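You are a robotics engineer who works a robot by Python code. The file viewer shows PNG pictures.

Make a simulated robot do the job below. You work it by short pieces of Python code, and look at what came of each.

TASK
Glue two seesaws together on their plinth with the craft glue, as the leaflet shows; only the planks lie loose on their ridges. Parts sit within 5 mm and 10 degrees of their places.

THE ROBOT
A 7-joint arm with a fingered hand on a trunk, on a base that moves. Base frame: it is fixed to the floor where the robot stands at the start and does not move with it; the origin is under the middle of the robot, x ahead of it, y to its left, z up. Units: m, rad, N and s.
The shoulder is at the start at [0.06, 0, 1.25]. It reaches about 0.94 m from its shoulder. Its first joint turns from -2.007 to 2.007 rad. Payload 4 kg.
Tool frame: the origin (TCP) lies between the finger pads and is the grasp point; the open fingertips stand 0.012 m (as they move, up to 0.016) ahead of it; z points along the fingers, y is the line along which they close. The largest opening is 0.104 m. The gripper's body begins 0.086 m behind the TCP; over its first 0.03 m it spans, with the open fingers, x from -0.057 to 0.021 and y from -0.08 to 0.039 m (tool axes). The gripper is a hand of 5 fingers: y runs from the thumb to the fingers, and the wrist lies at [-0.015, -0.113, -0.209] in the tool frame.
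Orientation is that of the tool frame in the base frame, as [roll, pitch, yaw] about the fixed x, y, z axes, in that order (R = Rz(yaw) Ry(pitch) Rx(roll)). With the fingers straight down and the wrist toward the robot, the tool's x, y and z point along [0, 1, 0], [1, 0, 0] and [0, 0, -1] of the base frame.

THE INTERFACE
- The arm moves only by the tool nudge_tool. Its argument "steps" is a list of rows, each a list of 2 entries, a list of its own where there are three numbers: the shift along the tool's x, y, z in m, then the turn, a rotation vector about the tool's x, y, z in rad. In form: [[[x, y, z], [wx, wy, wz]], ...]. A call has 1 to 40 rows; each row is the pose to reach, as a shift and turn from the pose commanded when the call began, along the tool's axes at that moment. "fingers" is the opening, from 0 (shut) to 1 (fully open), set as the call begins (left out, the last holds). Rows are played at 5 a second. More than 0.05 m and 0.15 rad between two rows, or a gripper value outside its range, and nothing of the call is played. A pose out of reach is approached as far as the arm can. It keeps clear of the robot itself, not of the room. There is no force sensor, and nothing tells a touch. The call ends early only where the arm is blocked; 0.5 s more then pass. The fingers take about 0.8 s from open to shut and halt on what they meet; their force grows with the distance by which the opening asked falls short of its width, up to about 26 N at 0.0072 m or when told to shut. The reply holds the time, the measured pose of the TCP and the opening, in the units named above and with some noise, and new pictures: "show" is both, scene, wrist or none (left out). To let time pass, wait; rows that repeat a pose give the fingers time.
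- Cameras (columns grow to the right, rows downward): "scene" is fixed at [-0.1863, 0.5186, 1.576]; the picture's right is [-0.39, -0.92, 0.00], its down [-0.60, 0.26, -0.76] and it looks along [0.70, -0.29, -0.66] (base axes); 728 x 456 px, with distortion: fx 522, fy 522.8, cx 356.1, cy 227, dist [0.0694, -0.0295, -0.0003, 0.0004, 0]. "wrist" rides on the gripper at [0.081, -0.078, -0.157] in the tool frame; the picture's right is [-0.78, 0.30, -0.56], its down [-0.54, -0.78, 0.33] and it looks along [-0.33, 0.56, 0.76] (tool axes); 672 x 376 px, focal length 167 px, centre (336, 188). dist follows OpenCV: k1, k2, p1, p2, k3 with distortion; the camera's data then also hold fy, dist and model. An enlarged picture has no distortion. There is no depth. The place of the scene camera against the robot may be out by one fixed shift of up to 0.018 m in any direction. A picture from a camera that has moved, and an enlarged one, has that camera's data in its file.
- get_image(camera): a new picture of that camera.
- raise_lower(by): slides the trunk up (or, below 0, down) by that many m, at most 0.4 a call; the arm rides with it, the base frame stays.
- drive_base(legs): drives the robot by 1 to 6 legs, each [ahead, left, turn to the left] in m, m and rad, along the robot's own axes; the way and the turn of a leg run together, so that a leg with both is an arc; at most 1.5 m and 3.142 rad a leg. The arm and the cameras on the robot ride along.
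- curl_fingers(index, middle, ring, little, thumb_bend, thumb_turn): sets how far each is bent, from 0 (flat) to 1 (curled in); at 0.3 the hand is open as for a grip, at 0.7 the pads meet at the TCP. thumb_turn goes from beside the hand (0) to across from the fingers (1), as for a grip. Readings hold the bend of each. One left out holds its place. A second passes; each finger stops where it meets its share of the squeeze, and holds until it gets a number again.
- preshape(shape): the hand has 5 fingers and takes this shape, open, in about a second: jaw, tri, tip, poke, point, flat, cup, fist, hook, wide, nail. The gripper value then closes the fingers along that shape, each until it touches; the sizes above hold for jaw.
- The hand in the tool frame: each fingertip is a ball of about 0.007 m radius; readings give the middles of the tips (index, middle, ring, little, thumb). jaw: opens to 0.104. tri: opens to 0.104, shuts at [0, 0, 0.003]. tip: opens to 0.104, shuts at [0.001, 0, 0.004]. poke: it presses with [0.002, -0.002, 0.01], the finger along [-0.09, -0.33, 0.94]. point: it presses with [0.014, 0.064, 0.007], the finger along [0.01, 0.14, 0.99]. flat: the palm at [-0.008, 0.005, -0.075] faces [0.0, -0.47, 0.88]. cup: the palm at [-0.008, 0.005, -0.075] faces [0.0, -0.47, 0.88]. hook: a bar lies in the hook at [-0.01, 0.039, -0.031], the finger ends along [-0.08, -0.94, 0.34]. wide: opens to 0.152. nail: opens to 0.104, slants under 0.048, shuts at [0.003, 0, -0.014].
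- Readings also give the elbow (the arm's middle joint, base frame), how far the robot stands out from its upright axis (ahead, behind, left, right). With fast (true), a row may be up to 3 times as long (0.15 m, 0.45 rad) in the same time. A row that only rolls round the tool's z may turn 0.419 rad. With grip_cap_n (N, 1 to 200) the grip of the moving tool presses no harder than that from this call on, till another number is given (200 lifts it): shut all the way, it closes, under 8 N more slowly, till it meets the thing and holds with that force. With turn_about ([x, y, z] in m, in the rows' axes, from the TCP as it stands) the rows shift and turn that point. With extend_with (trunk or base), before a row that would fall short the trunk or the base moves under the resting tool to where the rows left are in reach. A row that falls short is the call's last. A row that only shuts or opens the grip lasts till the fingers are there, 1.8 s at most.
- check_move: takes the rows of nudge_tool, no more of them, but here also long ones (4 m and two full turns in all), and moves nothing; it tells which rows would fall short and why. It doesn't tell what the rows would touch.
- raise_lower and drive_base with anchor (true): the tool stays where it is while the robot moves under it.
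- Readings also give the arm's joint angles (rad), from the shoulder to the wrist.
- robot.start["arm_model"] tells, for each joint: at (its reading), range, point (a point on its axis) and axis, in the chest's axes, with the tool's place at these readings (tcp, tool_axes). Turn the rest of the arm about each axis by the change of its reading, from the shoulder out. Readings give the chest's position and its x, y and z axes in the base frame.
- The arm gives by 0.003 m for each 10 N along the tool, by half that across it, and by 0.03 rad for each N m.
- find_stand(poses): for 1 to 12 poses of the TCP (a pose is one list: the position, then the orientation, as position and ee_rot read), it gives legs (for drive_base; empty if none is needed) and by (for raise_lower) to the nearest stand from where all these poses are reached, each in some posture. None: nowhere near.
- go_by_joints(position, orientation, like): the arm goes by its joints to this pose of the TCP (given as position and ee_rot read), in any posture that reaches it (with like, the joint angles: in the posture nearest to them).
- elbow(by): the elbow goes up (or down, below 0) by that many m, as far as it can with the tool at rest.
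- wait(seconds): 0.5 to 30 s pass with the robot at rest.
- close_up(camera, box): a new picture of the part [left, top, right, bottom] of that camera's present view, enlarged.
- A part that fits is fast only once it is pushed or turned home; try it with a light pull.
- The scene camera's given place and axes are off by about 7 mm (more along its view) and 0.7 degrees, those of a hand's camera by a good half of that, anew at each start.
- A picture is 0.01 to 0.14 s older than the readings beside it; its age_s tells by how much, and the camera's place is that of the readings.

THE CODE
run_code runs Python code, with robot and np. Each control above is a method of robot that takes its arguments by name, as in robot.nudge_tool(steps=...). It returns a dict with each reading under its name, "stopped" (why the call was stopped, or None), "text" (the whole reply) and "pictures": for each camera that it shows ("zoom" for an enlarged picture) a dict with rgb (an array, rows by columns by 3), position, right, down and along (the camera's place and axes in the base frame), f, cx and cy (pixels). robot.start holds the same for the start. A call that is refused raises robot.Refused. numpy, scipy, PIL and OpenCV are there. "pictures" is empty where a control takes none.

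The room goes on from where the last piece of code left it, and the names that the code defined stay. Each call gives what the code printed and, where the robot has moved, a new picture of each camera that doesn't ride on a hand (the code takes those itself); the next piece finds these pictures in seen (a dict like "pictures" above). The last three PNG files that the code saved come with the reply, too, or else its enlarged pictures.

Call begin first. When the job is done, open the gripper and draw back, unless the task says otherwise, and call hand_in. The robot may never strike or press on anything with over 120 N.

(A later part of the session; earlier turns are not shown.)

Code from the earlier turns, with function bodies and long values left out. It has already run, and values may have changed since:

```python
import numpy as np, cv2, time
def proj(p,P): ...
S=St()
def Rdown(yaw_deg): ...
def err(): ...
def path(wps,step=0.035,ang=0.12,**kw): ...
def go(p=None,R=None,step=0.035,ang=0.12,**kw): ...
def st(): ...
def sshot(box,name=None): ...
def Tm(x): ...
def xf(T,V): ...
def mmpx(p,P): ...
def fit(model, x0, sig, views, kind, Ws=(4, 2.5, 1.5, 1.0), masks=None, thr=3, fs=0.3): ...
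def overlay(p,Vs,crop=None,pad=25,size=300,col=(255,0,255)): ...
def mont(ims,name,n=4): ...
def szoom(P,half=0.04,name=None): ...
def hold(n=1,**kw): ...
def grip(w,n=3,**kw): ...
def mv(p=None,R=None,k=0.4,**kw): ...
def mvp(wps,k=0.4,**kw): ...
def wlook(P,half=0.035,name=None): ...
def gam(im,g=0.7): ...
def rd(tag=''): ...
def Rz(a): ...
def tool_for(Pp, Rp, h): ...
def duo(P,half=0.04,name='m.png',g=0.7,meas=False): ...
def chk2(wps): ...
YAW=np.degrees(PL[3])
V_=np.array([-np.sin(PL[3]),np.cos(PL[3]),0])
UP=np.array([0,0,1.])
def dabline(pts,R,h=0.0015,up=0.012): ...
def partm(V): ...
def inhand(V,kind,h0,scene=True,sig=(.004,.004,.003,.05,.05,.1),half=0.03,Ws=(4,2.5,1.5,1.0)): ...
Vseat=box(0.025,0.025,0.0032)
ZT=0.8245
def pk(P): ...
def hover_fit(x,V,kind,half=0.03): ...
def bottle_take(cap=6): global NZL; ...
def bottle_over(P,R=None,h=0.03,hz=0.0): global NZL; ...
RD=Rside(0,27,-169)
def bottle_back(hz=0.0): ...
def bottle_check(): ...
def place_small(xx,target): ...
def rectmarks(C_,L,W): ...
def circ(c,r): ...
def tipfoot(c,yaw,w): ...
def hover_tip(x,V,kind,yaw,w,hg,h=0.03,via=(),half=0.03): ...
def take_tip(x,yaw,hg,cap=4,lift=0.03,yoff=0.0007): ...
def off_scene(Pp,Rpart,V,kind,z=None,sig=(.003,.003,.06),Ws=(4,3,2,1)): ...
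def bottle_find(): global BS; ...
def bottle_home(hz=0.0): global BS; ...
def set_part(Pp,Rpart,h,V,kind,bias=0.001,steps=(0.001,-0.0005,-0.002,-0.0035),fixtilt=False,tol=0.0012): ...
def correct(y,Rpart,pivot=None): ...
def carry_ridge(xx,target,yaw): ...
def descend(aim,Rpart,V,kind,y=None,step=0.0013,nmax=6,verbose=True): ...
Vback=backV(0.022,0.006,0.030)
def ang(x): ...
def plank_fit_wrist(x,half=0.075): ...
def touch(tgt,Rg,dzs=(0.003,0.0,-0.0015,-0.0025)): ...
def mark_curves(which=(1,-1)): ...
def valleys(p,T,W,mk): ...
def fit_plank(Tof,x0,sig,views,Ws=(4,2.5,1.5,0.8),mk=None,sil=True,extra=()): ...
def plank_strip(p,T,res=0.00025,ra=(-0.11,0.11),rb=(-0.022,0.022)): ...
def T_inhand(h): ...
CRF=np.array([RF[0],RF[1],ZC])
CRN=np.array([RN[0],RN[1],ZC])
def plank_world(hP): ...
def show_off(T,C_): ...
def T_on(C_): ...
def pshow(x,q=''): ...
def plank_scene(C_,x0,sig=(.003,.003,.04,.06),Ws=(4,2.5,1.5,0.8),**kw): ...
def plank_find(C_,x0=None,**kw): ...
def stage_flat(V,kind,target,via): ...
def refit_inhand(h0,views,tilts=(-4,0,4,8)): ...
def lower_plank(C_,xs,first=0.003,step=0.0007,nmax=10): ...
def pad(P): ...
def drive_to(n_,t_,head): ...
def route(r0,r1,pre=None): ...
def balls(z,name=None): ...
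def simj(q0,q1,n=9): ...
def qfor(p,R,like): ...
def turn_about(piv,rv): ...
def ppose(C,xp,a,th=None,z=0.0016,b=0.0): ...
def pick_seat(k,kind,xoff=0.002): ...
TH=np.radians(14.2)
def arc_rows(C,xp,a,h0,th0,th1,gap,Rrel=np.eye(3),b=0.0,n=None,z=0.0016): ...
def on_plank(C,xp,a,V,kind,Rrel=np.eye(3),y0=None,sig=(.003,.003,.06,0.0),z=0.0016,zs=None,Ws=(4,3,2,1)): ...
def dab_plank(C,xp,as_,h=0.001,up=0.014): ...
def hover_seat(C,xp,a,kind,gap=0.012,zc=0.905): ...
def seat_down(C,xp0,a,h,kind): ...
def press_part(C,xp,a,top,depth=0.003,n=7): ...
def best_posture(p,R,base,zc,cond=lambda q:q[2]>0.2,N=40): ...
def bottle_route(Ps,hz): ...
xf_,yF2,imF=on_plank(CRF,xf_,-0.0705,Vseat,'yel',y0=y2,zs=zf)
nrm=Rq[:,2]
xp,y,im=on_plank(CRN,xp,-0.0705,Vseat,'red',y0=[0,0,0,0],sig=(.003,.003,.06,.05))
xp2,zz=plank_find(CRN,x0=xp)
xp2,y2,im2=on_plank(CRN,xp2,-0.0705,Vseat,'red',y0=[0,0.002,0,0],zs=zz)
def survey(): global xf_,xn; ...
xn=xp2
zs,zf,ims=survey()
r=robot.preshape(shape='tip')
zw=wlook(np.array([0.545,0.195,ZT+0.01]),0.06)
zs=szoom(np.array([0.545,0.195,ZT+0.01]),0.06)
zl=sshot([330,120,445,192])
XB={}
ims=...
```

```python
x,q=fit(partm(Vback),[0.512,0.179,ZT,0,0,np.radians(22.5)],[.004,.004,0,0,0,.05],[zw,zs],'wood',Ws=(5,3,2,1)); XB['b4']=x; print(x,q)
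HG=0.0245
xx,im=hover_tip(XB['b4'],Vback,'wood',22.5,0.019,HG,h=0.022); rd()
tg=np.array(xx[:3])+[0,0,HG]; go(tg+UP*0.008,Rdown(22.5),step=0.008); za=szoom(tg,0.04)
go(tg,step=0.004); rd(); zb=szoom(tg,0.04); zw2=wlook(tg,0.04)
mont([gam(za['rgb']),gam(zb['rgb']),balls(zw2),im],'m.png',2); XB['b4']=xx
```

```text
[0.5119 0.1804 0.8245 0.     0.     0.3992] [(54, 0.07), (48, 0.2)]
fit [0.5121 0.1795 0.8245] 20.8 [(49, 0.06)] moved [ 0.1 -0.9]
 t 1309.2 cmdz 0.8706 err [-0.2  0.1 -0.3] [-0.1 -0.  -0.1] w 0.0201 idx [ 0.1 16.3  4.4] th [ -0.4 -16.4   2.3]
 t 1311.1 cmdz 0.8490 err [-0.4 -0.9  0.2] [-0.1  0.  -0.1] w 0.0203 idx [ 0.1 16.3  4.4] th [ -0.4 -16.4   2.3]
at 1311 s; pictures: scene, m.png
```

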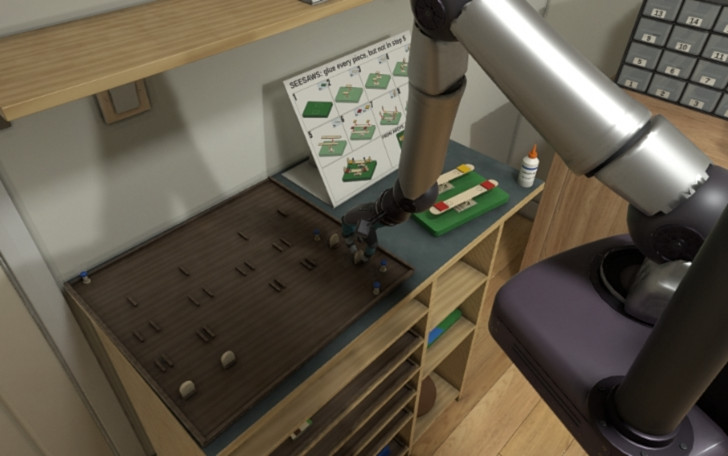

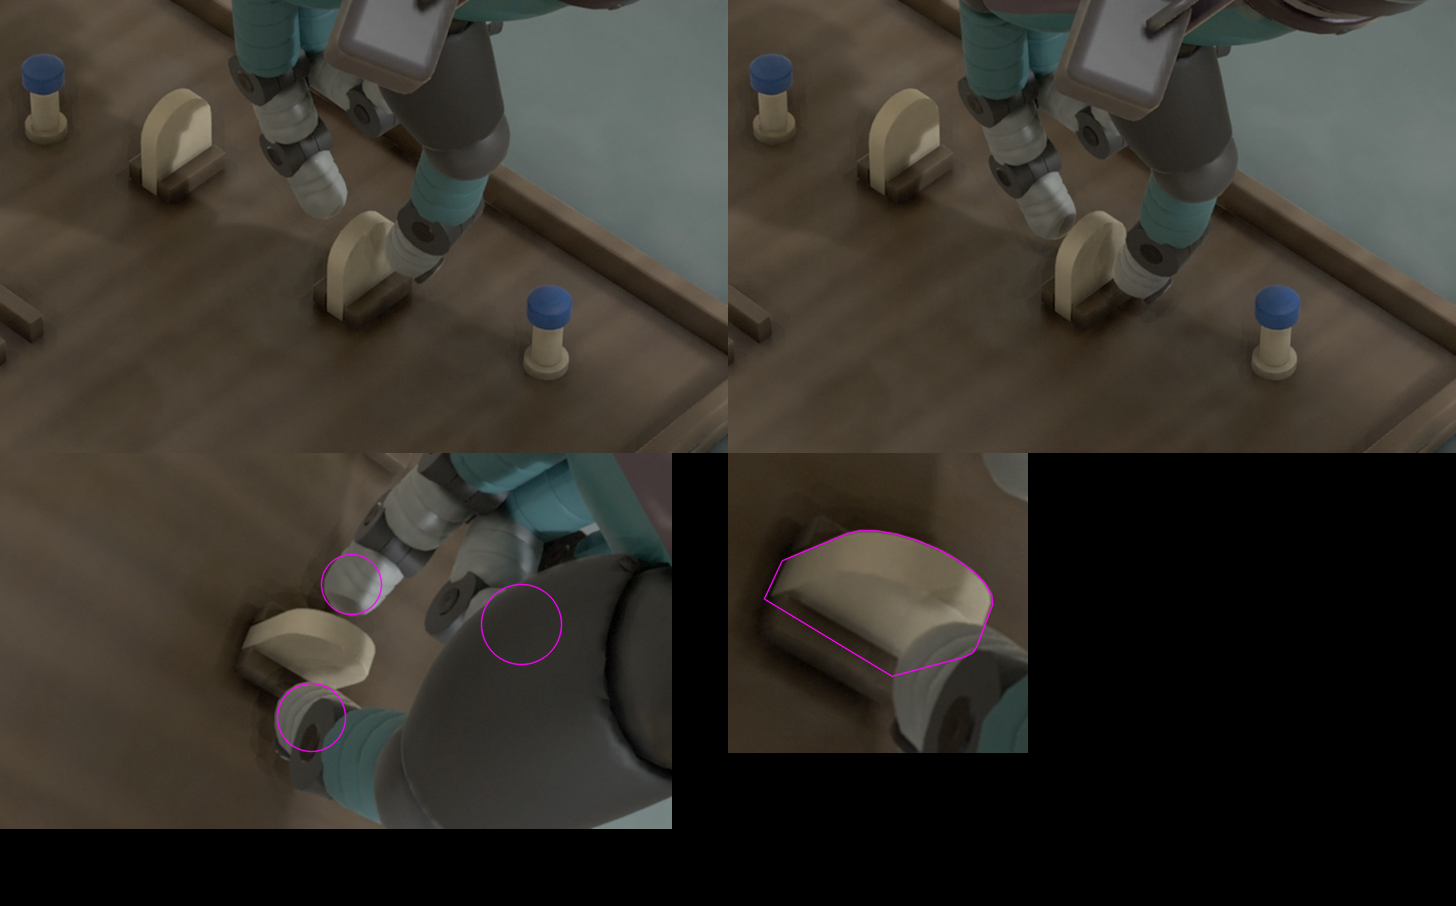

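```python
hold(2,fingers=0.0,grip_cap_n=6); hold(1); rd('shut'); p0=S.p.copy()
go(p0+UP*0.004,step=0.004); rd('up')
RB=Rz(np.pi/2)   # back model: x = thickness; in the hand the thickness lies along tool y
hB,ims=inhand(Vback,'wood',[0,0,-HG,0,0,np.pi/2],sig=(.003,.002,.002,.08,.08,.08))
go(p0,step=0.004); grip(0.019,2); rd('open')
z1=szoom(tg,0.03); x2,q=fit(partm(Vback),XB['b4'],[.003,.003,0,0,0,.05],[z1],'wood',Ws=(3,2,1)); print(x2,q)
mv(p0+UP*0.035,step=0.008)
h0=np.array([0,0,-HG,0,0,np.pi/2])
for C_,xp,nm in ((CRF,xf_,'far'),(CRN,xn,'near')):
  for s in (1,-1):
    for Rrel in (np.eye(3),Rz(np.pi)):
        pt,Rt=tool_for(*(lambda P,R:(P,R@Rrel))(*ppose(C_,xp,s*0.0875,0.0)),h0)
        yawg=np.degrees(np.arctan2(Rt[1,1],Rt[0,1]))
        if abs(yawg-101)<10:
            w=[(S.p+UP*0.06,S.R),(pt+UP*0.06,Rt)]+[a[:2] for a in arc_rows(C_,xp,s*0.0875,h0,-s*TH,s*TH,0,Rrel=Rrel,n=4)]
            print(nm,s,Rrel[0,0],round(yawg),chk2(w))
mont(ims,'m.png',2)
```

```text
shut t 1313.4 cmdz 0.8490 err [-0.2 -0.6 -0.1] [-0.  -0.1 -0.1] w 0.0025 idx [1.7 6.8 4.1] th [-0.8 -9.   2.8]
up t 1314.0 cmdz 0.8530 err [-0.4  0.9 -0.6] [-0.  -0.1 -0.1] w 0.0024 idx [1.7 6.8 4.1] th [-0.1 -9.9  3. ]
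in hand [  0.3  -1.9 -25.6] [-5.9  2.2 91.2] [(58, 0.15), (51, 0.28)]
open t 1316.2 cmdz 0.8490 err [0.  0.  0.3] [-0.1  0.  -0.1] w 0.0203 idx [ 0.8 16.9  4.4] th [  0.7 -17.7   3.4]
[0.51   0.182  0.8245 0.     0.     0.3623] [(52, 0.1)]
far 1 -1.0 100 every row is in reach
far -1 -1.0 100 would fall short: row 2, 5, 6, 7 (row 2: joint 4 at its end (1 is at the shoulder); short by 0.003 m and 0.017 rad; no clear posture reaches the last pose from here; it does with the base 0.1 m ahead and 0.0 to the left and the trunk moved by -0.15; it does with the tool turned by [-0.297, -0.419, -0.087] rad about the base axes; with extend_with the robot looks for a place from which the rows are in reach)
near 1 -1.0 101 every row is in reach
near -1 -1.0 101 every row is in reach
at 1318 s; pictures: scene, m.png
```

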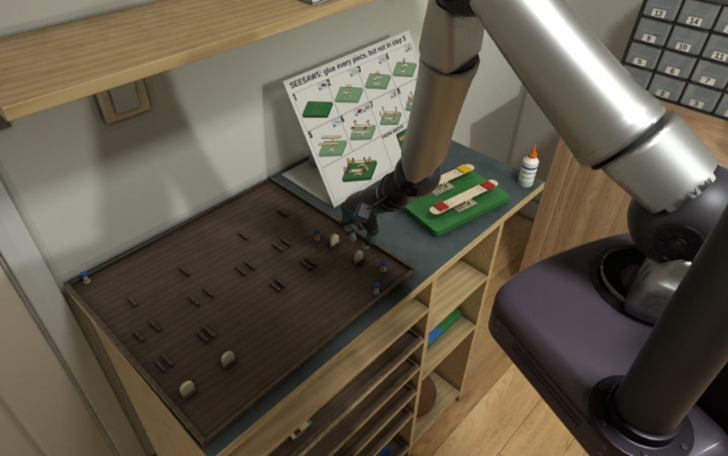

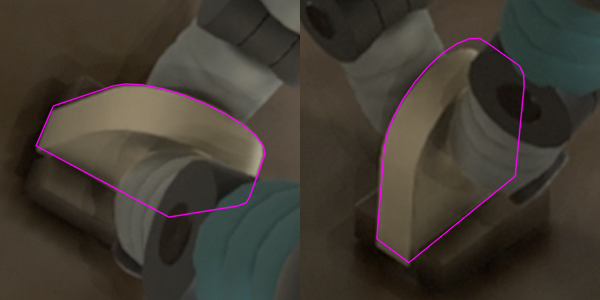

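```python
XB['b4']=np.array([0.5112,0.1806,ZT,0,0,np.radians(22)])
for C_,xp,nm in ((CRF,xf_,'far'),(CRN,xn,'near')):
    s=-1; Rrel=np.eye(3)
    pt,Rt=tool_for(*ppose(C_,xp,s*0.0875,0.0),h0); yawg=np.degrees(np.arctan2(Rt[1,1],Rt[0,1]))
    w=[(S.p+UP*0.06,S.R),(pt+UP*0.06,Rt)]+[a[:2] for a in arc_rows(C_,xp,s*0.0875,h0,-s*TH,s*TH,0,Rrel=Rrel,n=4)]
    print(nm,s,round(yawg),chk2(w))
for k,p0 in (('b2',(0.375,0.485)),('b1',(0.345,0.557))):
    print(k,chk2([(S.p+UP*0.06,S.R),(np.array([*p0,0.94]),Rdown(22.5)),(np.array([*p0,ZT+HG]),Rdown(22.5))]))
```

```text
far -1 -80 every row is in reach
near -1 -79 every row is in reach
b2 every row is in reach
b1 every row is in reach
at 1318 s; pictures: scene
```

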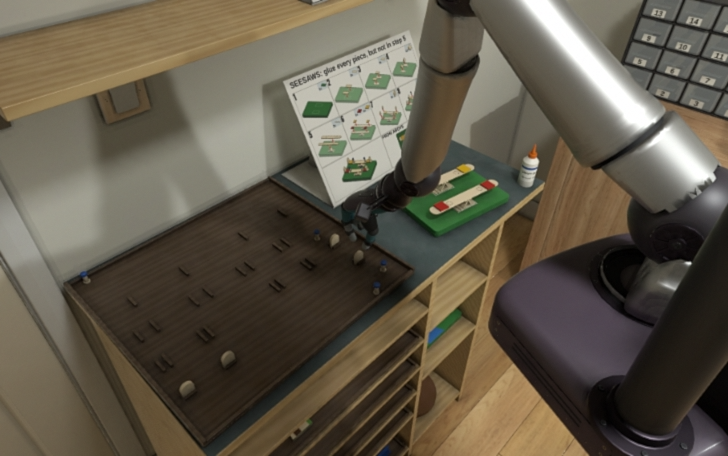

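```python
def dab_pts(C,xp,ab,h=0.0013,up=0.016):
    pts=[ppose(C,xp,a,b=b)[0] for a,b in ab]; dabline(pts,RD,h=h,up=up); return S.r['clock']
mv(S.p+UP*0.07,step=0.04)
bottle_find(); xn,zs=plank_find(CRN,x0=xn); xf_,zf=plank_find(CRF,x0=xf_)
bottle_take()
PA,_=ppose(CRN,xn,0.088)
bottle_over(PA,R=RD,h=0.022,hz=0.04)
xn,zs=plank_find(CRN,x0=xn)
tA=dab_pts(CRN,xn,[(0.088,-0.0045),(0.088,0.0045)]); rd()
duo(PA,0.03,'m.png');
```

```text
bottle [ 0.6052 -0.3139] [(70, 0.26), (75, 0.29), (72, 0.19)]
bottle [ 0.6042 -0.3148] [(60, 0.36), (71, 0.29), (71, 0.07)]
edge gap 0.03443684335015473
  plank along -0.2 across -0.8 yaw -0.1 tilt 0.4  [('e', 100, 0.08), ('m', 53, 0.12)]
  plank along -0.5 across -2.2 yaw -0.4 tilt 0.2  [('e', 95, 0.12), ('m', 49, 0.08)]
t 1331.1 p [0.5369, -0.3369, 0.8656] w 0.0618 err mm [-0.5  0.3 -0.5] deg [ 0.1  -0.09  0.08] 
  q [1.337, 1.707, 0.475, 1.433, -1.028, -1.098, 1.272] elbow [0.1453, -0.3359, 1.1802] trunk [-0.807, 0.183] base [-0.0, -0.0008, 0.011]
shut t 1336.0 cmdz 0.8599 err [-0.4 -0.1 -1.2] [0.  0.1 0. ] w 0.0293 idx [ 8.2 20.9  3.8] th [  0.  -23.4   2.6]
t 1343.4 p [0.5888, -0.0334, 0.9485] w 0.0296 err mm [-0.2  0.3 -0.1] deg [-0.03  0.04  0.02] 
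  q [0.438, 1.11, 0.01, 1.873, -1.124, -1.225, -0.99] elbow [0.3454, -0.1314, 1.3811] trunk [-0.807, 0.183] base [-0.0, -0.0008, 0.011]
tip in tool [74.1 -1.7 -6.4] [4.  0.1] [(62, 0.22), (60, 0.17), (47, 0.26), (67, 0.16)] tip world [ 0.5501 -0.0212  0.8864]
  plank along -0.2 across -0.8 yaw -0.1 tilt 0.4  [('e', 97, 0.09), ('m', 53, 0.11)]
 t 1347.4 cmdz 0.9448 err [-0.   1.  -0.4] [0.  0.2 0. ] w 0.0286 idx [ 8.2 20.9  3.8] th [  0.3 -25.3   2.8]
at 1347 s; pictures: scene, n.png, m.png
```

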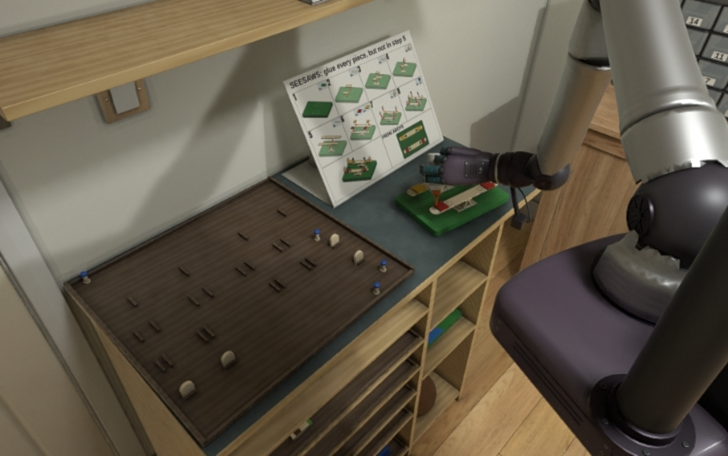

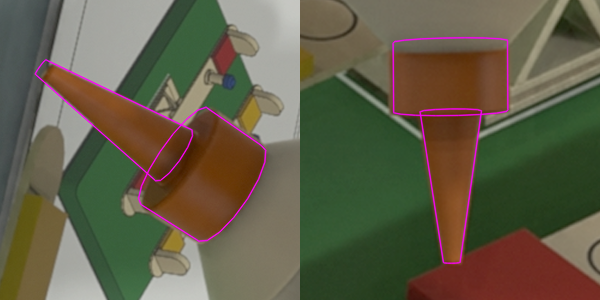

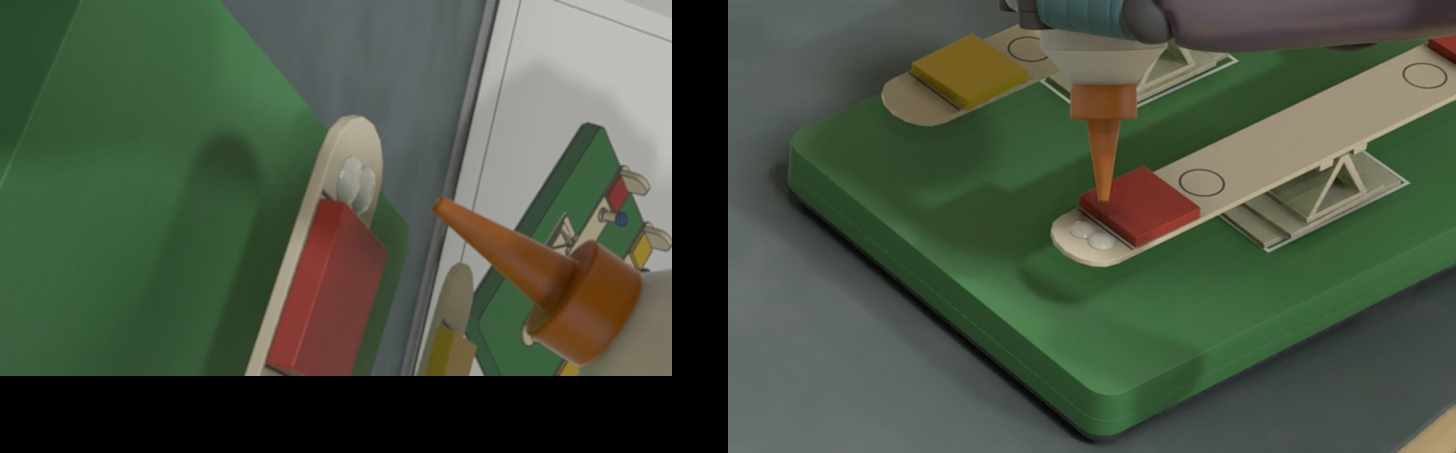

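```python
z=bottle_home(hz=0.04); xb_,imb=bottle_check()
r=robot.preshape(shape='tip'); S.r=r
xn,zs=plank_find(CRN,x0=xn)
def pick_back(k,via=(),xoff=0.0,w=0.019):
    x=XB[k]; Rg_=Rdown(22.5); tgt=np.array(x[:3])+[0,0,HG]-Rg_[:,0]*xoff
    mvp(list(via)+[(tgt+UP*0.06,Rg_),(tgt+UP*0.022,Rg_,0.03)],step=0.048,ang=0.145,fingers=w/0.104); mv()
    xx,im=hover_fit(x,Vback,'wood'); assert np.linalg.norm((xx-x)[:2])<0.005
    tgt=np.array(xx[:3])+[0,0,HG]-Rg_[:,0]*xoff+Rg_[:,1]*0.001
    go(tgt,Rg_,step=0.008); hold(2,fingers=0.0,grip_cap_n=6); rd('shut')
    path([(tgt+UP*0.012,Rg_,0.006),(tgt+UP*0.04,Rg_,0.02)]); rd('up')
    assert S.r['gripper_width']>0.001
    return im
def hover_back(C,xp,a,Rrel,gap=0.012,zc=0.935,via=()):
    P,Rq=ppose(C,xp,a); pt,Rt=tool_for(P+Rq[:,2]*gap,Rq@Rrel,[0,0,-HG,0,0,np.pi/2])
    mvp([(np.array([S.p[0],S.p[1],max(zc,S.p[2])]),S.R)]+list(via)+[(np.array([pt[0],pt[1],max(zc,pt[2]+0.015)]),Rt),(pt,Rt,0.018)],step=0.045,ang=0.145); mv(); rd()
    return inhand(Vback,'wood',[0,-0.001,-HG-0.0005,-0.08,0,np.pi/2],sig=(.003,.003,.002,.1,.08,.1))
im=pick_back('b4',via=[(np.array([0.54,0.0,0.98]),Rdown(15))])
RL=Rz(np.pi)
h,ims=hover_back(CRN,xn,0.088,RL)
mont([imb,im]+ims,'n.png',4); print('open',S.r['clock']-tA); st()
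duo(ppose(CRN,xn,0.08)[0]+UP*0.015,0.04,'m.png');
```

```text
0.002 t 1355.8 cmdz 0.8619 err [-0.4 -0.7  1.8] [-0.2  0.1 -0.2] w 0.0287 idx [ 8.2 20.9  3.8] th [ -0.4 -24.7   3.2]
-0.001 t 1356.3 cmdz 0.8589 err [-0.3  0.6 -0.6] [-0.2  0.1 -0.2] w 0.0287 idx [ 8.2 20.9  3.8] th [ -0.4 -24.7   3.2]
-0.003 t 1356.7 cmdz 0.8569 err [-0.4  0.3  1.3] [-0.2  0.  -0.1] w 0.0287 idx [ 8.2 20.9  3.8] th [  0.8 -24.1   2.9]
bottle(scene) [ 0.605  -0.3129] [(59, 0.4), (47, 0.22), (68, 0.1)]
  plank along -0.2 across -0.8 yaw -0.1 tilt 0.4  [('e', 101, 0.09), ('m', 53, 0.12)]
fit [0.5109 0.1806 0.8245] 21.4 [(50, 0.06)] moved [-0.3 -0. ]
shut t 1371.8 cmdz 0.8490 err [ 0.5  0.4 -1. ] [0.2 0.2 0. ] w 0.0028 idx [0.6 7.2 3.8] th [ 0.3 -9.8  3.6]
up t 1373.1 cmdz 0.8890 err [ 1.7 -0.1  0.1] [0.3 0.1 0. ] w 0.0027 idx [0.6 7.2 3.8] th [ 0.3 -9.8  3.6]
 t 1377.6 cmdz 0.9021 err [-0.3  0.4 -0.6] [0.1 0.  0. ] w 0.0027 idx [0.6 7.2 3.8] th [ 0.3 -9.8  3.6]
in hand [  1.1   3.2 -24.7] [ 5.1  0.6 93.1] [(47, 0.11), (69, 0.18)]
open 30.199999999999818
t 1377.6 p [0.5508, -0.0205, 0.9015] w 0.0027 err mm [-0.3  0.4 -0.6] deg [0.08 0.   0.05] 
  q [0.908, 1.607, 1.304, 1.333, -0.874, 1.208, -1.538] elbow [0.2781, -0.2725, 1.2055] trunk [-0.797, 0.193] base [-0.0, -0.0008, 0.011]
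at 1378 s; pictures: scene, n.png, m.png
```

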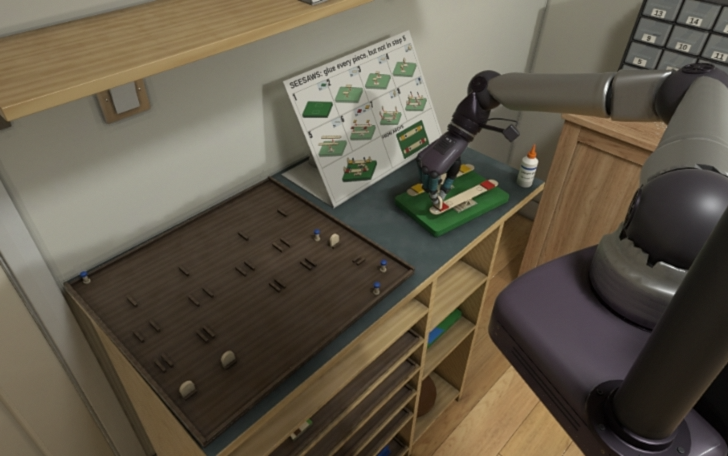

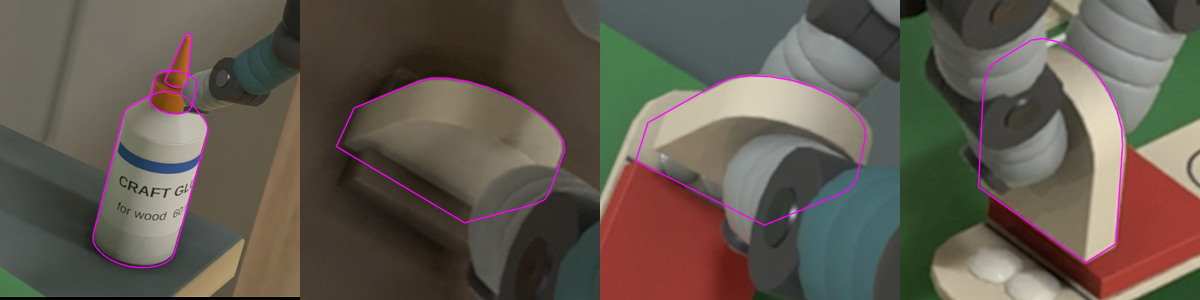

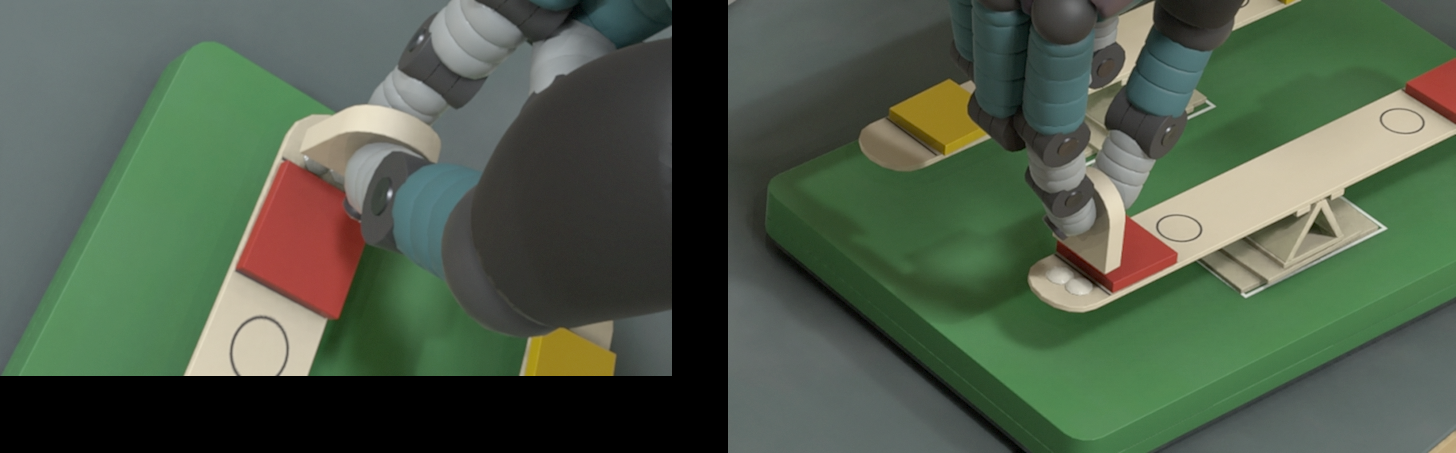

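```python
def rel_part(C,xp,a,V,kind,Rrel,y0,sig=(.002,.002,.002,.05,.05,.05),wrist=True,Ws=(4,2.5,1.5,1),refit=True):
    s=np.sign(a); zs=szoom(ppose(C,xp,a-s*0.04)[0]+UP*0.008,0.06)
    if refit:
        xp,q=fit_plank(T_on(C),xp,(.003,.003,.04,.05),[zs],Ws=(5,3,1.5,0.8)); pshow(xp,q)
    P,Rq=ppose(C,xp,a); views=[zs]+([wlook(P+Rq[:,2]*0.012,0.03)] if wrist else [])
    Vs=V if isinstance(V,list) else [V]
    m=lambda y:[xf((P+Rq@y[:3],Rq@Tm(y)[1]@Rrel),v) for v in Vs]
    y,q=fit(m,y0,sig,views,kind,Ws=Ws,thr=2)
    print('  part at %.1f across %.1f up %.1f roll %.1f lean %.1f yaw %.1f'%((a+y[0])*1e3,y[1]*1e3,y[2]*1e3,*np.degrees(y[3:])),q)
    return xp,y,[overlay(v,m(y)) for v in views]
a=0.0885
path(arc_rows(CRN,xn,a,h,xn[3],xn[3],0.004,Rrel=RL)[:1]); hold(1); rd()
xp,y,ims=rel_part(CRN,xn,a,Vback,'wood',RL,[0,0,0.004,0,0,0])
mont(ims,'n.png',2); duo(ppose(CRN,xn,0.08)[0]+UP*0.01,0.03,'m.png');
```

```text
t 1378.7 cmdz 0.8955 err [ 0.5 -0.9 -0.3] [ 0.1 -0.1  0.2] w 0.0027 idx [0.6 7.2 3.8] th [ 0.3 -9.8  3.6]
  plank along -0.1 across -0.9 yaw -0.0 tilt 0.4  [('e', 98, 0.1), ('m', 47, 0.09)]
  part at 88.0 across -0.6 up 5.6 roll -1.3 lean -0.5 yaw -1.9 [(67, 0.25), (56, 0.16)]
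at 1379 s; pictures: scene, n.png, m.png
```

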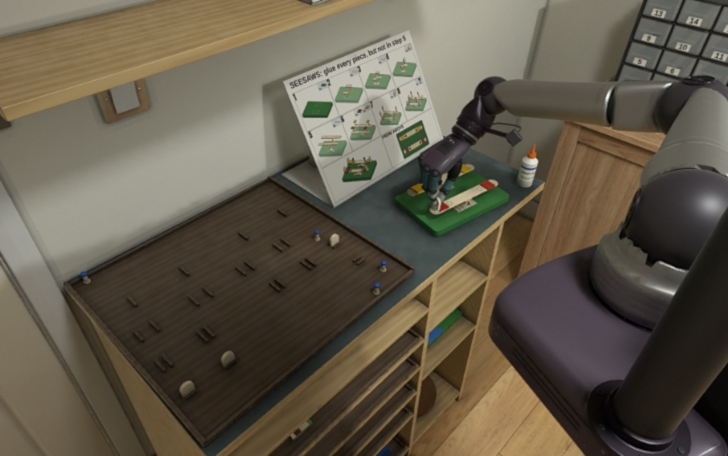

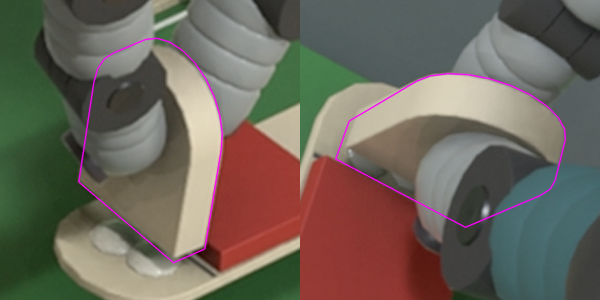

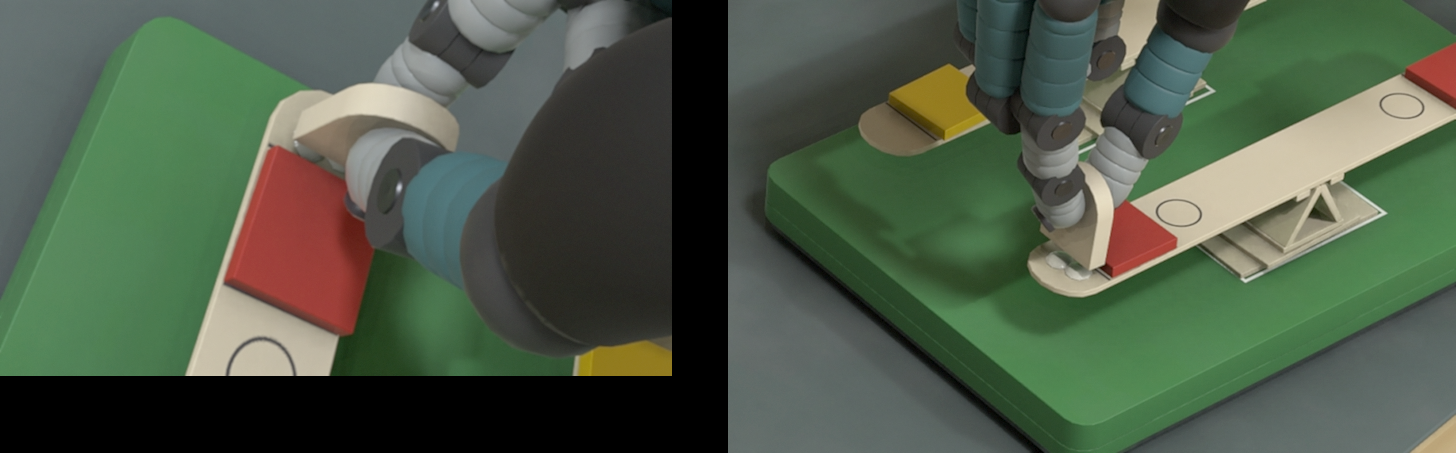

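```python
w=arc_rows(CRN,xn,a,h,xn[3],xn[3],0.0015,Rrel=RL,b=0.0005)[:1]+arc_rows(CRN,xn,a,h,xn[3],TH-0.01,-0.0005,Rrel=RL,b=0.0005)
path(w); rd('down'); tC=S.r['clock']; print('open',tC-tA)
xp,y,ims=rel_part(CRN,np.array([*xn[:3],TH]),a,Vback,'wood',RL,[0,0,0.0,0,0,0])
mont(ims,'n.png',2); duo(ppose(CRN,xp,0.08)[0]+UP*0.01,0.03,'m.png');
```

```text
down t 1380.7 cmdz 0.8701 err [ 2.1 -1.1 -1.2] [ 0.2 -0.3  0. ] w 0.0036 idx [0.6 7.2 3.8] th [ 0.7 -9.5  1.7]
open 33.299999999999955
  plank along -0.7 across -0.9 yaw -0.4 tilt 14.3  [('e', 84, 0.06), ('m', 47, 0.13)]
  part at 91.4 across 3.2 up 2.1 roll 4.3 lean -7.1 yaw 2.8 [(61, 0.17), (59, 0.3)]
at 1381 s; pictures: scene, n.png, m.png
```

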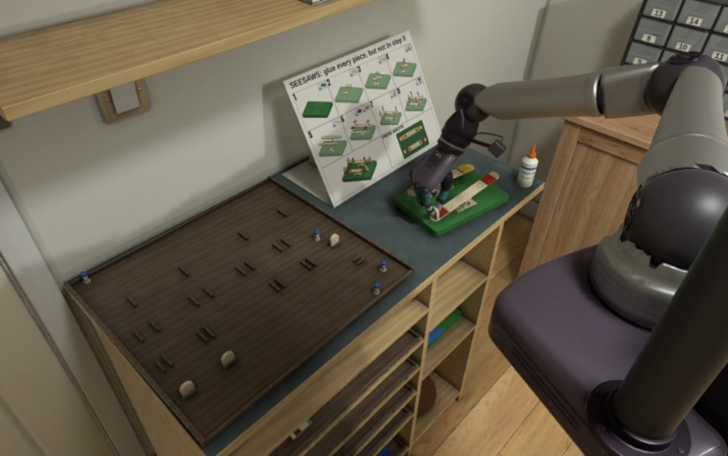

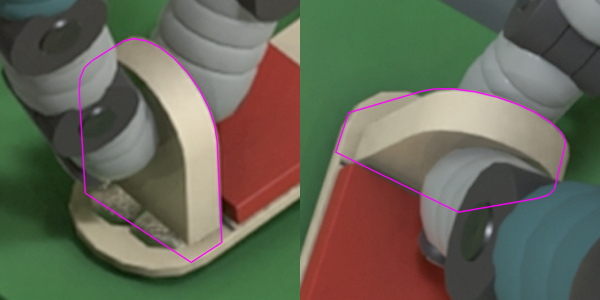

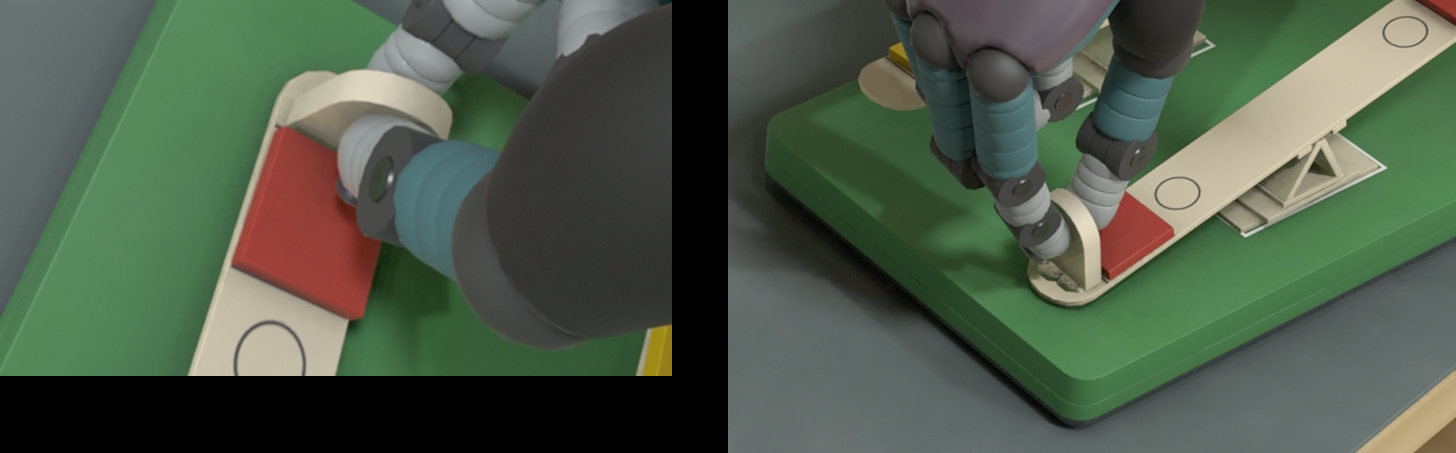

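```python
def wire(z,T,half=0.022,size=700,V=None):
    V=Vback if V is None else V
    c=xf(T,np.array([[0,0,0.012]]))[0]; u,v=proj(z,c)[0]; s=size/(2*half*1000/mmpx(z,c)); M=np.array([[s,0,size/2-s*u],[0,s,size/2-s*v]])
    im=gam(cv2.warpAffine(z['rgb'],M,(size,size),flags=cv2.INTER_CUBIC),0.8).copy()
    for P_ in xf(T,V):
        q_=M@np.r_[proj(z,P_)[0],1]; cv2.circle(im,(int(round(q_[0])),int(round(q_[1]))),2,(255,0,255),-1)
    return im
P,Rq=ppose(CRN,xp,0.088); zs=szoom(P+UP*0.01,0.03); zw=wlook(P+UP*0.01,0.03)
mont([wire(zs,(P,Rq)),wire(zw,(P,Rq))],'m.png',2)
T=T_inhand(h); print(Rq.T@(T[0]-P)*1000)
```

```text
[1.0135 1.0237 0.475 ]
at 1381 s; pictures: m.png
```

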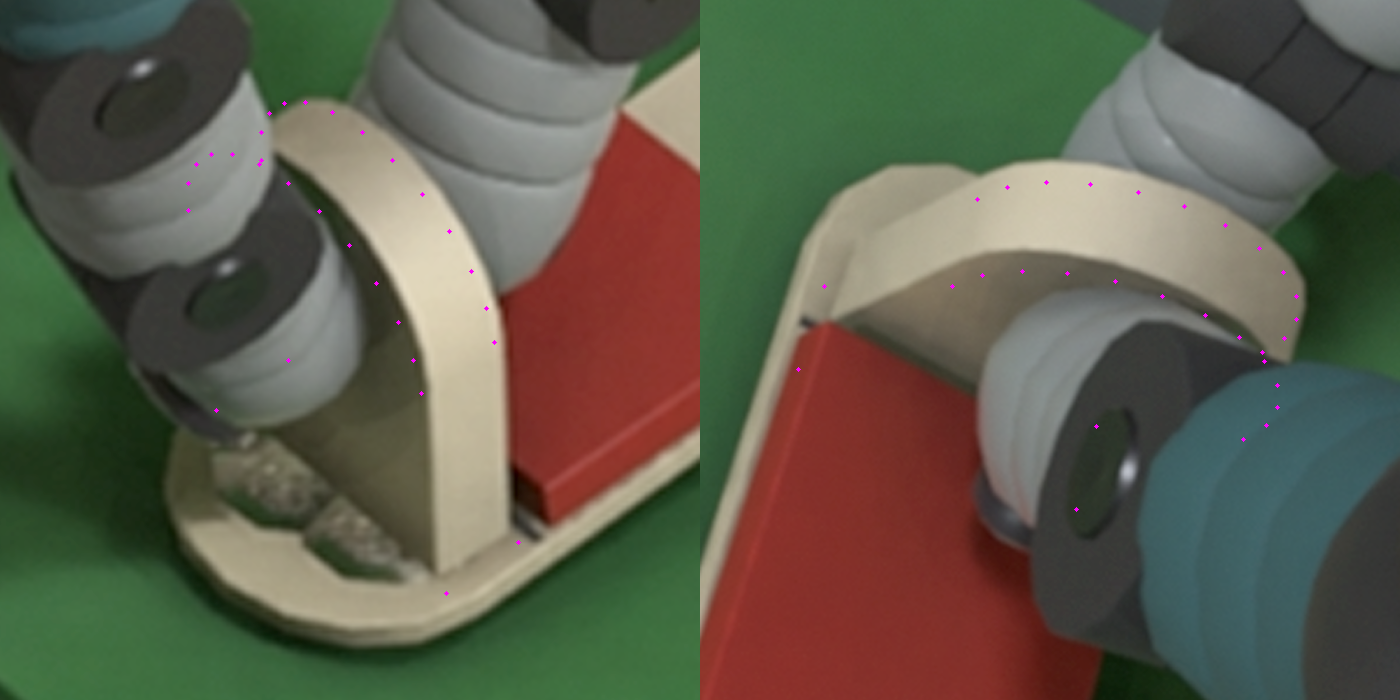

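```python
nrm=Rq[:,2]
for i in range(4):
    go(S.p-nrm*0.001); hold(1); rd(i)
    if err()[0]@nrm>1.3: break
ims=[wire(szoom(P+UP*0.01,0.03),(P,Rq),size=450)]
for t in (8,8,9):
    S.r=robot.wait(seconds=t); ims.append(wire(szoom(P+UP*0.01,0.03),(P,Rq),size=450))
rd(); mont(ims,'m.png',4); print('since contact',S.r['clock']-tC)
```

```text
0 t 1382.2 cmdz 0.8692 err [ 0.8 -0.8 -0.8] [ 0.  -0.3  0.1] w 0.0038 idx [1.  6.1 3.4] th [ 0.7 -9.5  1.7]
1 t 1382.9 cmdz 0.8682 err [ 0.6 -0.7 -0.2] [ 0.  -0.3  0.1] w 0.0038 idx [1.  6.1 3.4] th [ 0.7 -9.5  1.7]
2 t 1383.6 cmdz 0.8672 err [1.1 0.4 0.5] [ 0.  -0.3  0.1] w 0.0038 idx [1.  6.1 3.4] th [ 0.7 -9.5  1.7]
3 t 1384.3 cmdz 0.8662 err [0.9 0.6 1.2] [ 0.  -0.3  0.1] w 0.0037 idx [1.  6.1 3.4] th [ 0.7 -9.5  1.7]
 t 1409.3 cmdz 0.8662 err [0.7 0.4 1.8] [ 0.  -0.3  0.1] w 0.0033 idx [1.  6.1 3.4] th [ 0.8 -9.3  2.4]
since contact 28.59999999999991
at 1409 s; pictures: scene, m.png
```

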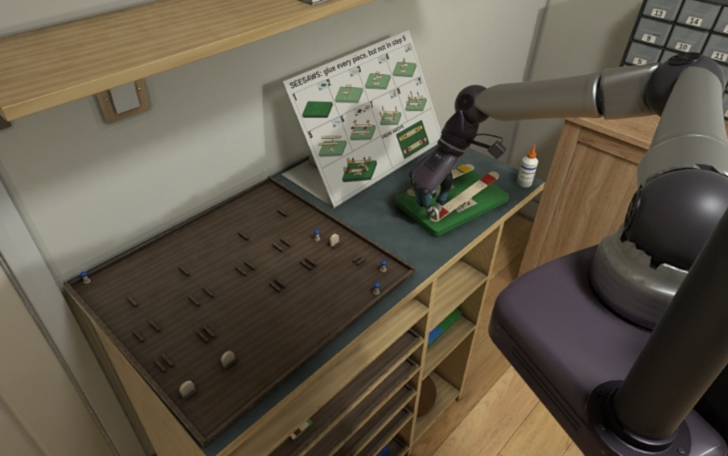

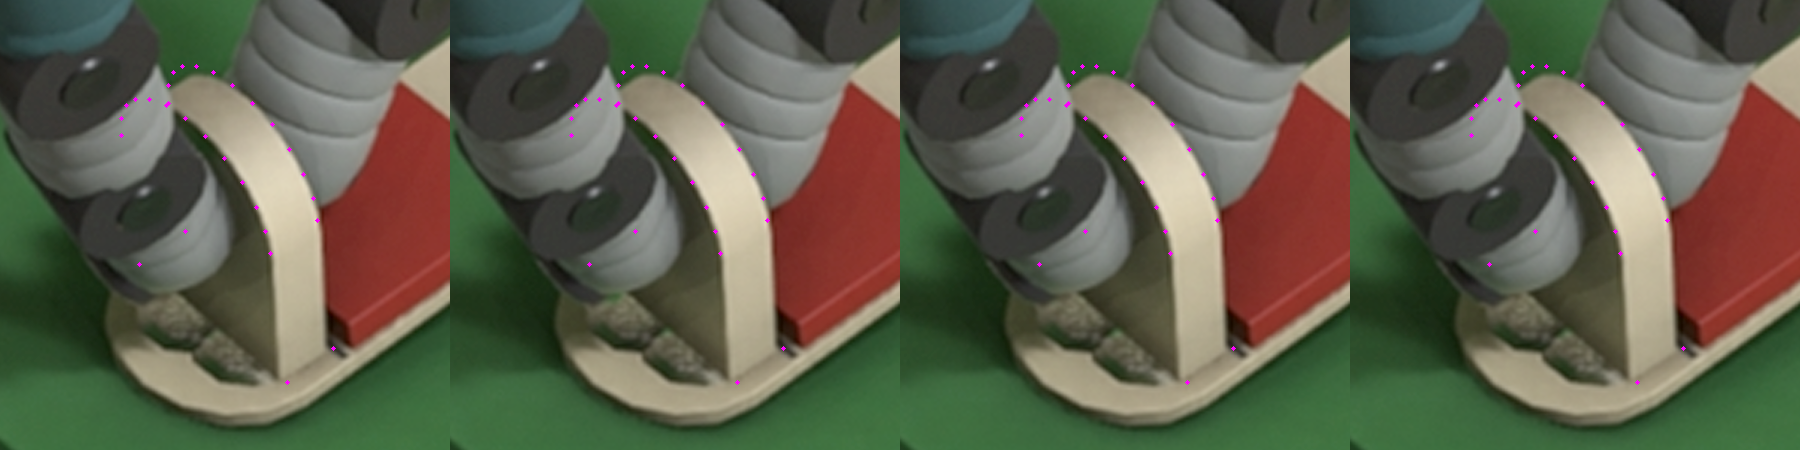

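```python
go(S.p+nrm*0.0018); hold(1); rd('unload')
grip(0.012,3); rd('open'); ims=[wire(szoom(P+UP*0.01,0.03),(P,Rq),size=450),wire(wlook(P+UP*0.01,0.03),(P,Rq),size=450)]
hold(5); ims+=[wire(szoom(P+UP*0.01,0.03),(P,Rq),size=450),wire(wlook(P+UP*0.01,0.03),(P,Rq),size=450)]
mont(ims,'m.png',4)
```

```text
unload t 1410.2 cmdz 0.8680 err [ 0.6 -2.   1.7] [-0.  -0.3  0.1] w 0.0005 idx [1.8 7.  4.1] th [ 1.5 -8.8  3.1]
open t 1412.0 cmdz 0.8680 err [ 0.9 -1.4 -0.7] [-0.  -0.1  0.1] w 0.0136 idx [ 1.  12.6  4.1] th [  1.3 -13.1   2.7]
at 1413 s; pictures: scene, m.png
```

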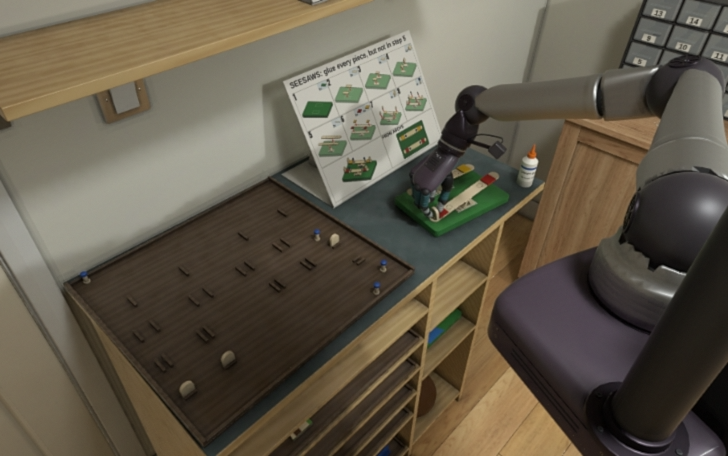

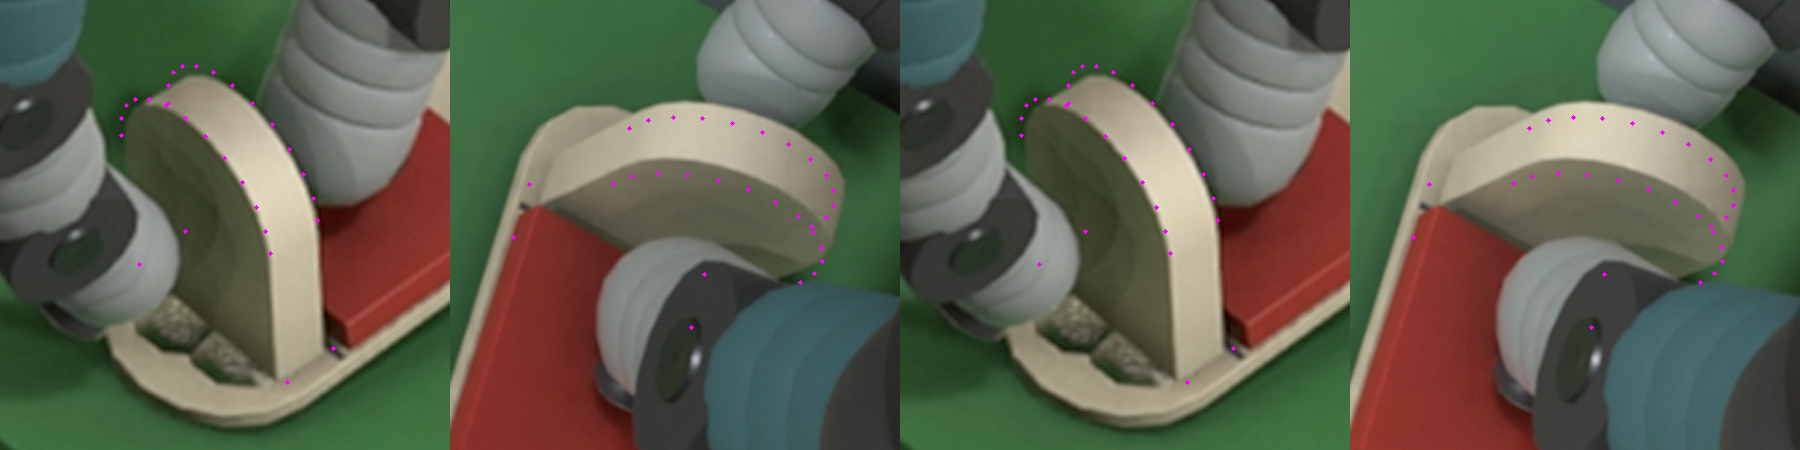

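```python
grip(0.02,2); path([(S.p+nrm*0.012,S.R,0.005),(S.p+nrm*0.035,S.R,0.012)]); mv()
xn,y,ims=rel_part(CRN,xp,0.088,Vback,'wood',np.eye(3),[0,0,0,0,0,0],sig=(.002,.002,0.0003,.05,.05,.05),wrist=False,Ws=(2,1.5,1))
P,Rq=ppose(CRN,xn,0.088)
mont([wire(szoom(P+UP*0.01,0.03),(P,Rq),size=450),wire(wlook(P+UP*0.01,0.03),(P,Rq),size=450)]+ims,'m.png',4)
mvp([(S.p+UP*0.05,S.R),(np.array([0.56,-0.15,1.0]),Rdown(40))],step=0.045,ang=0.145); st()
```

```text
plank along 0.3 across -0.5 yaw -0.3 tilt 14.6  [('e', 88, 0.09), ('m', 47, 0.12)]
  part at 88.3 across -0.1 up -0.0 roll -0.9 lean -3.0 yaw -1.8 [(64, 0.06)]
t 1418.5 p [0.561, -0.1509, 0.9992] w 0.0204 err mm [ 0.6 -0.5 -0.5] deg [ 0.24 -0.23 -0.2 ] 
  q [1.285, 1.285, 1.26, 1.62, -0.873, 0.695, -0.679] elbow [0.1584, -0.3216, 1.3166] trunk [-0.797, 0.193] base [-0.0, -0.0008, 0.011]
at 1418 s; pictures: scene, m.png
```

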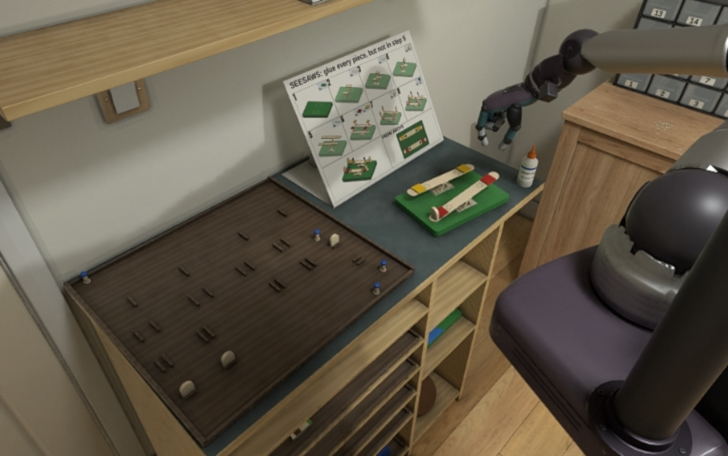

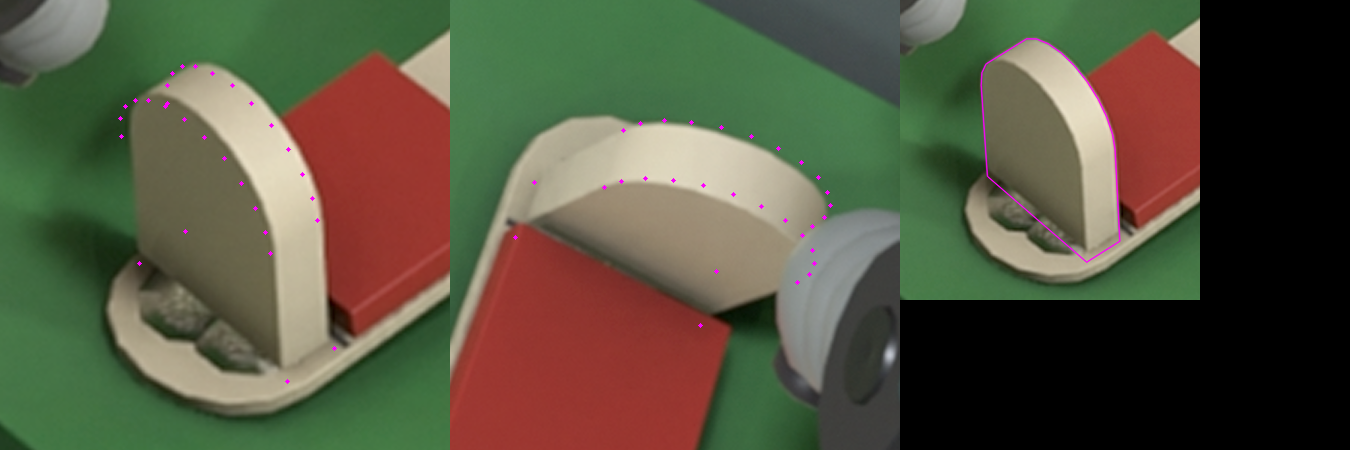

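```python
x=np.array([0.5783,0.2077,ZT,0,0,np.radians(22.5)]); Rg_=Rdown(22.5); tgt=x[:3]+[0,0,HG]-Rg_[:,0]*0.003
mvp([(np.array([0.56,0.05,0.98]),Rdown(22.5)),(tgt+UP*0.06,Rg_),(tgt+UP*0.022,Rg_,0.03)],step=0.048,ang=0.145,fingers=0.017/0.104); mv()
xx,im=hover_fit(x,Vback,'wood'); XB['b3']=xx; tgt=xx[:3]+[0,0,HG]-Rg_[:,0]*0.003
go(tgt+UP*0.009,Rg_,step=0.007); rd(); za=szoom(tgt,0.04); zw=wlook(tgt+Rg_[:,1]*0.015,0.035)
mont([gam(za['rgb']),gam(zw['rgb'])],'m.png',2); st()
```

```text
fit [0.5792 0.2084 0.8245] 22.7 [(55, 0.06)] moved [0.9 0.7]
 t 1423.0 cmdz 0.8580 err [ 0.3 -1.3 -1.3] [ 0.2  0.2 -0.3] w 0.017 idx [-0.4 15.5  3.7] th [ -0.2 -15.9   3.2]
t 1423.0 p [0.5807, 0.2043, 0.8567] w 0.017 err mm [ 0.3 -1.3 -1.3] deg [ 0.18  0.17 -0.26] 
  q [-0.403, 1.061, -0.105, 1.677, -0.358, -0.26, 0.387] elbow [0.342, 0.1241, 1.3891] trunk [-0.797, 0.193] base [-0.0, -0.0008, 0.011]
at 1423 s; pictures: scene, m.png
```

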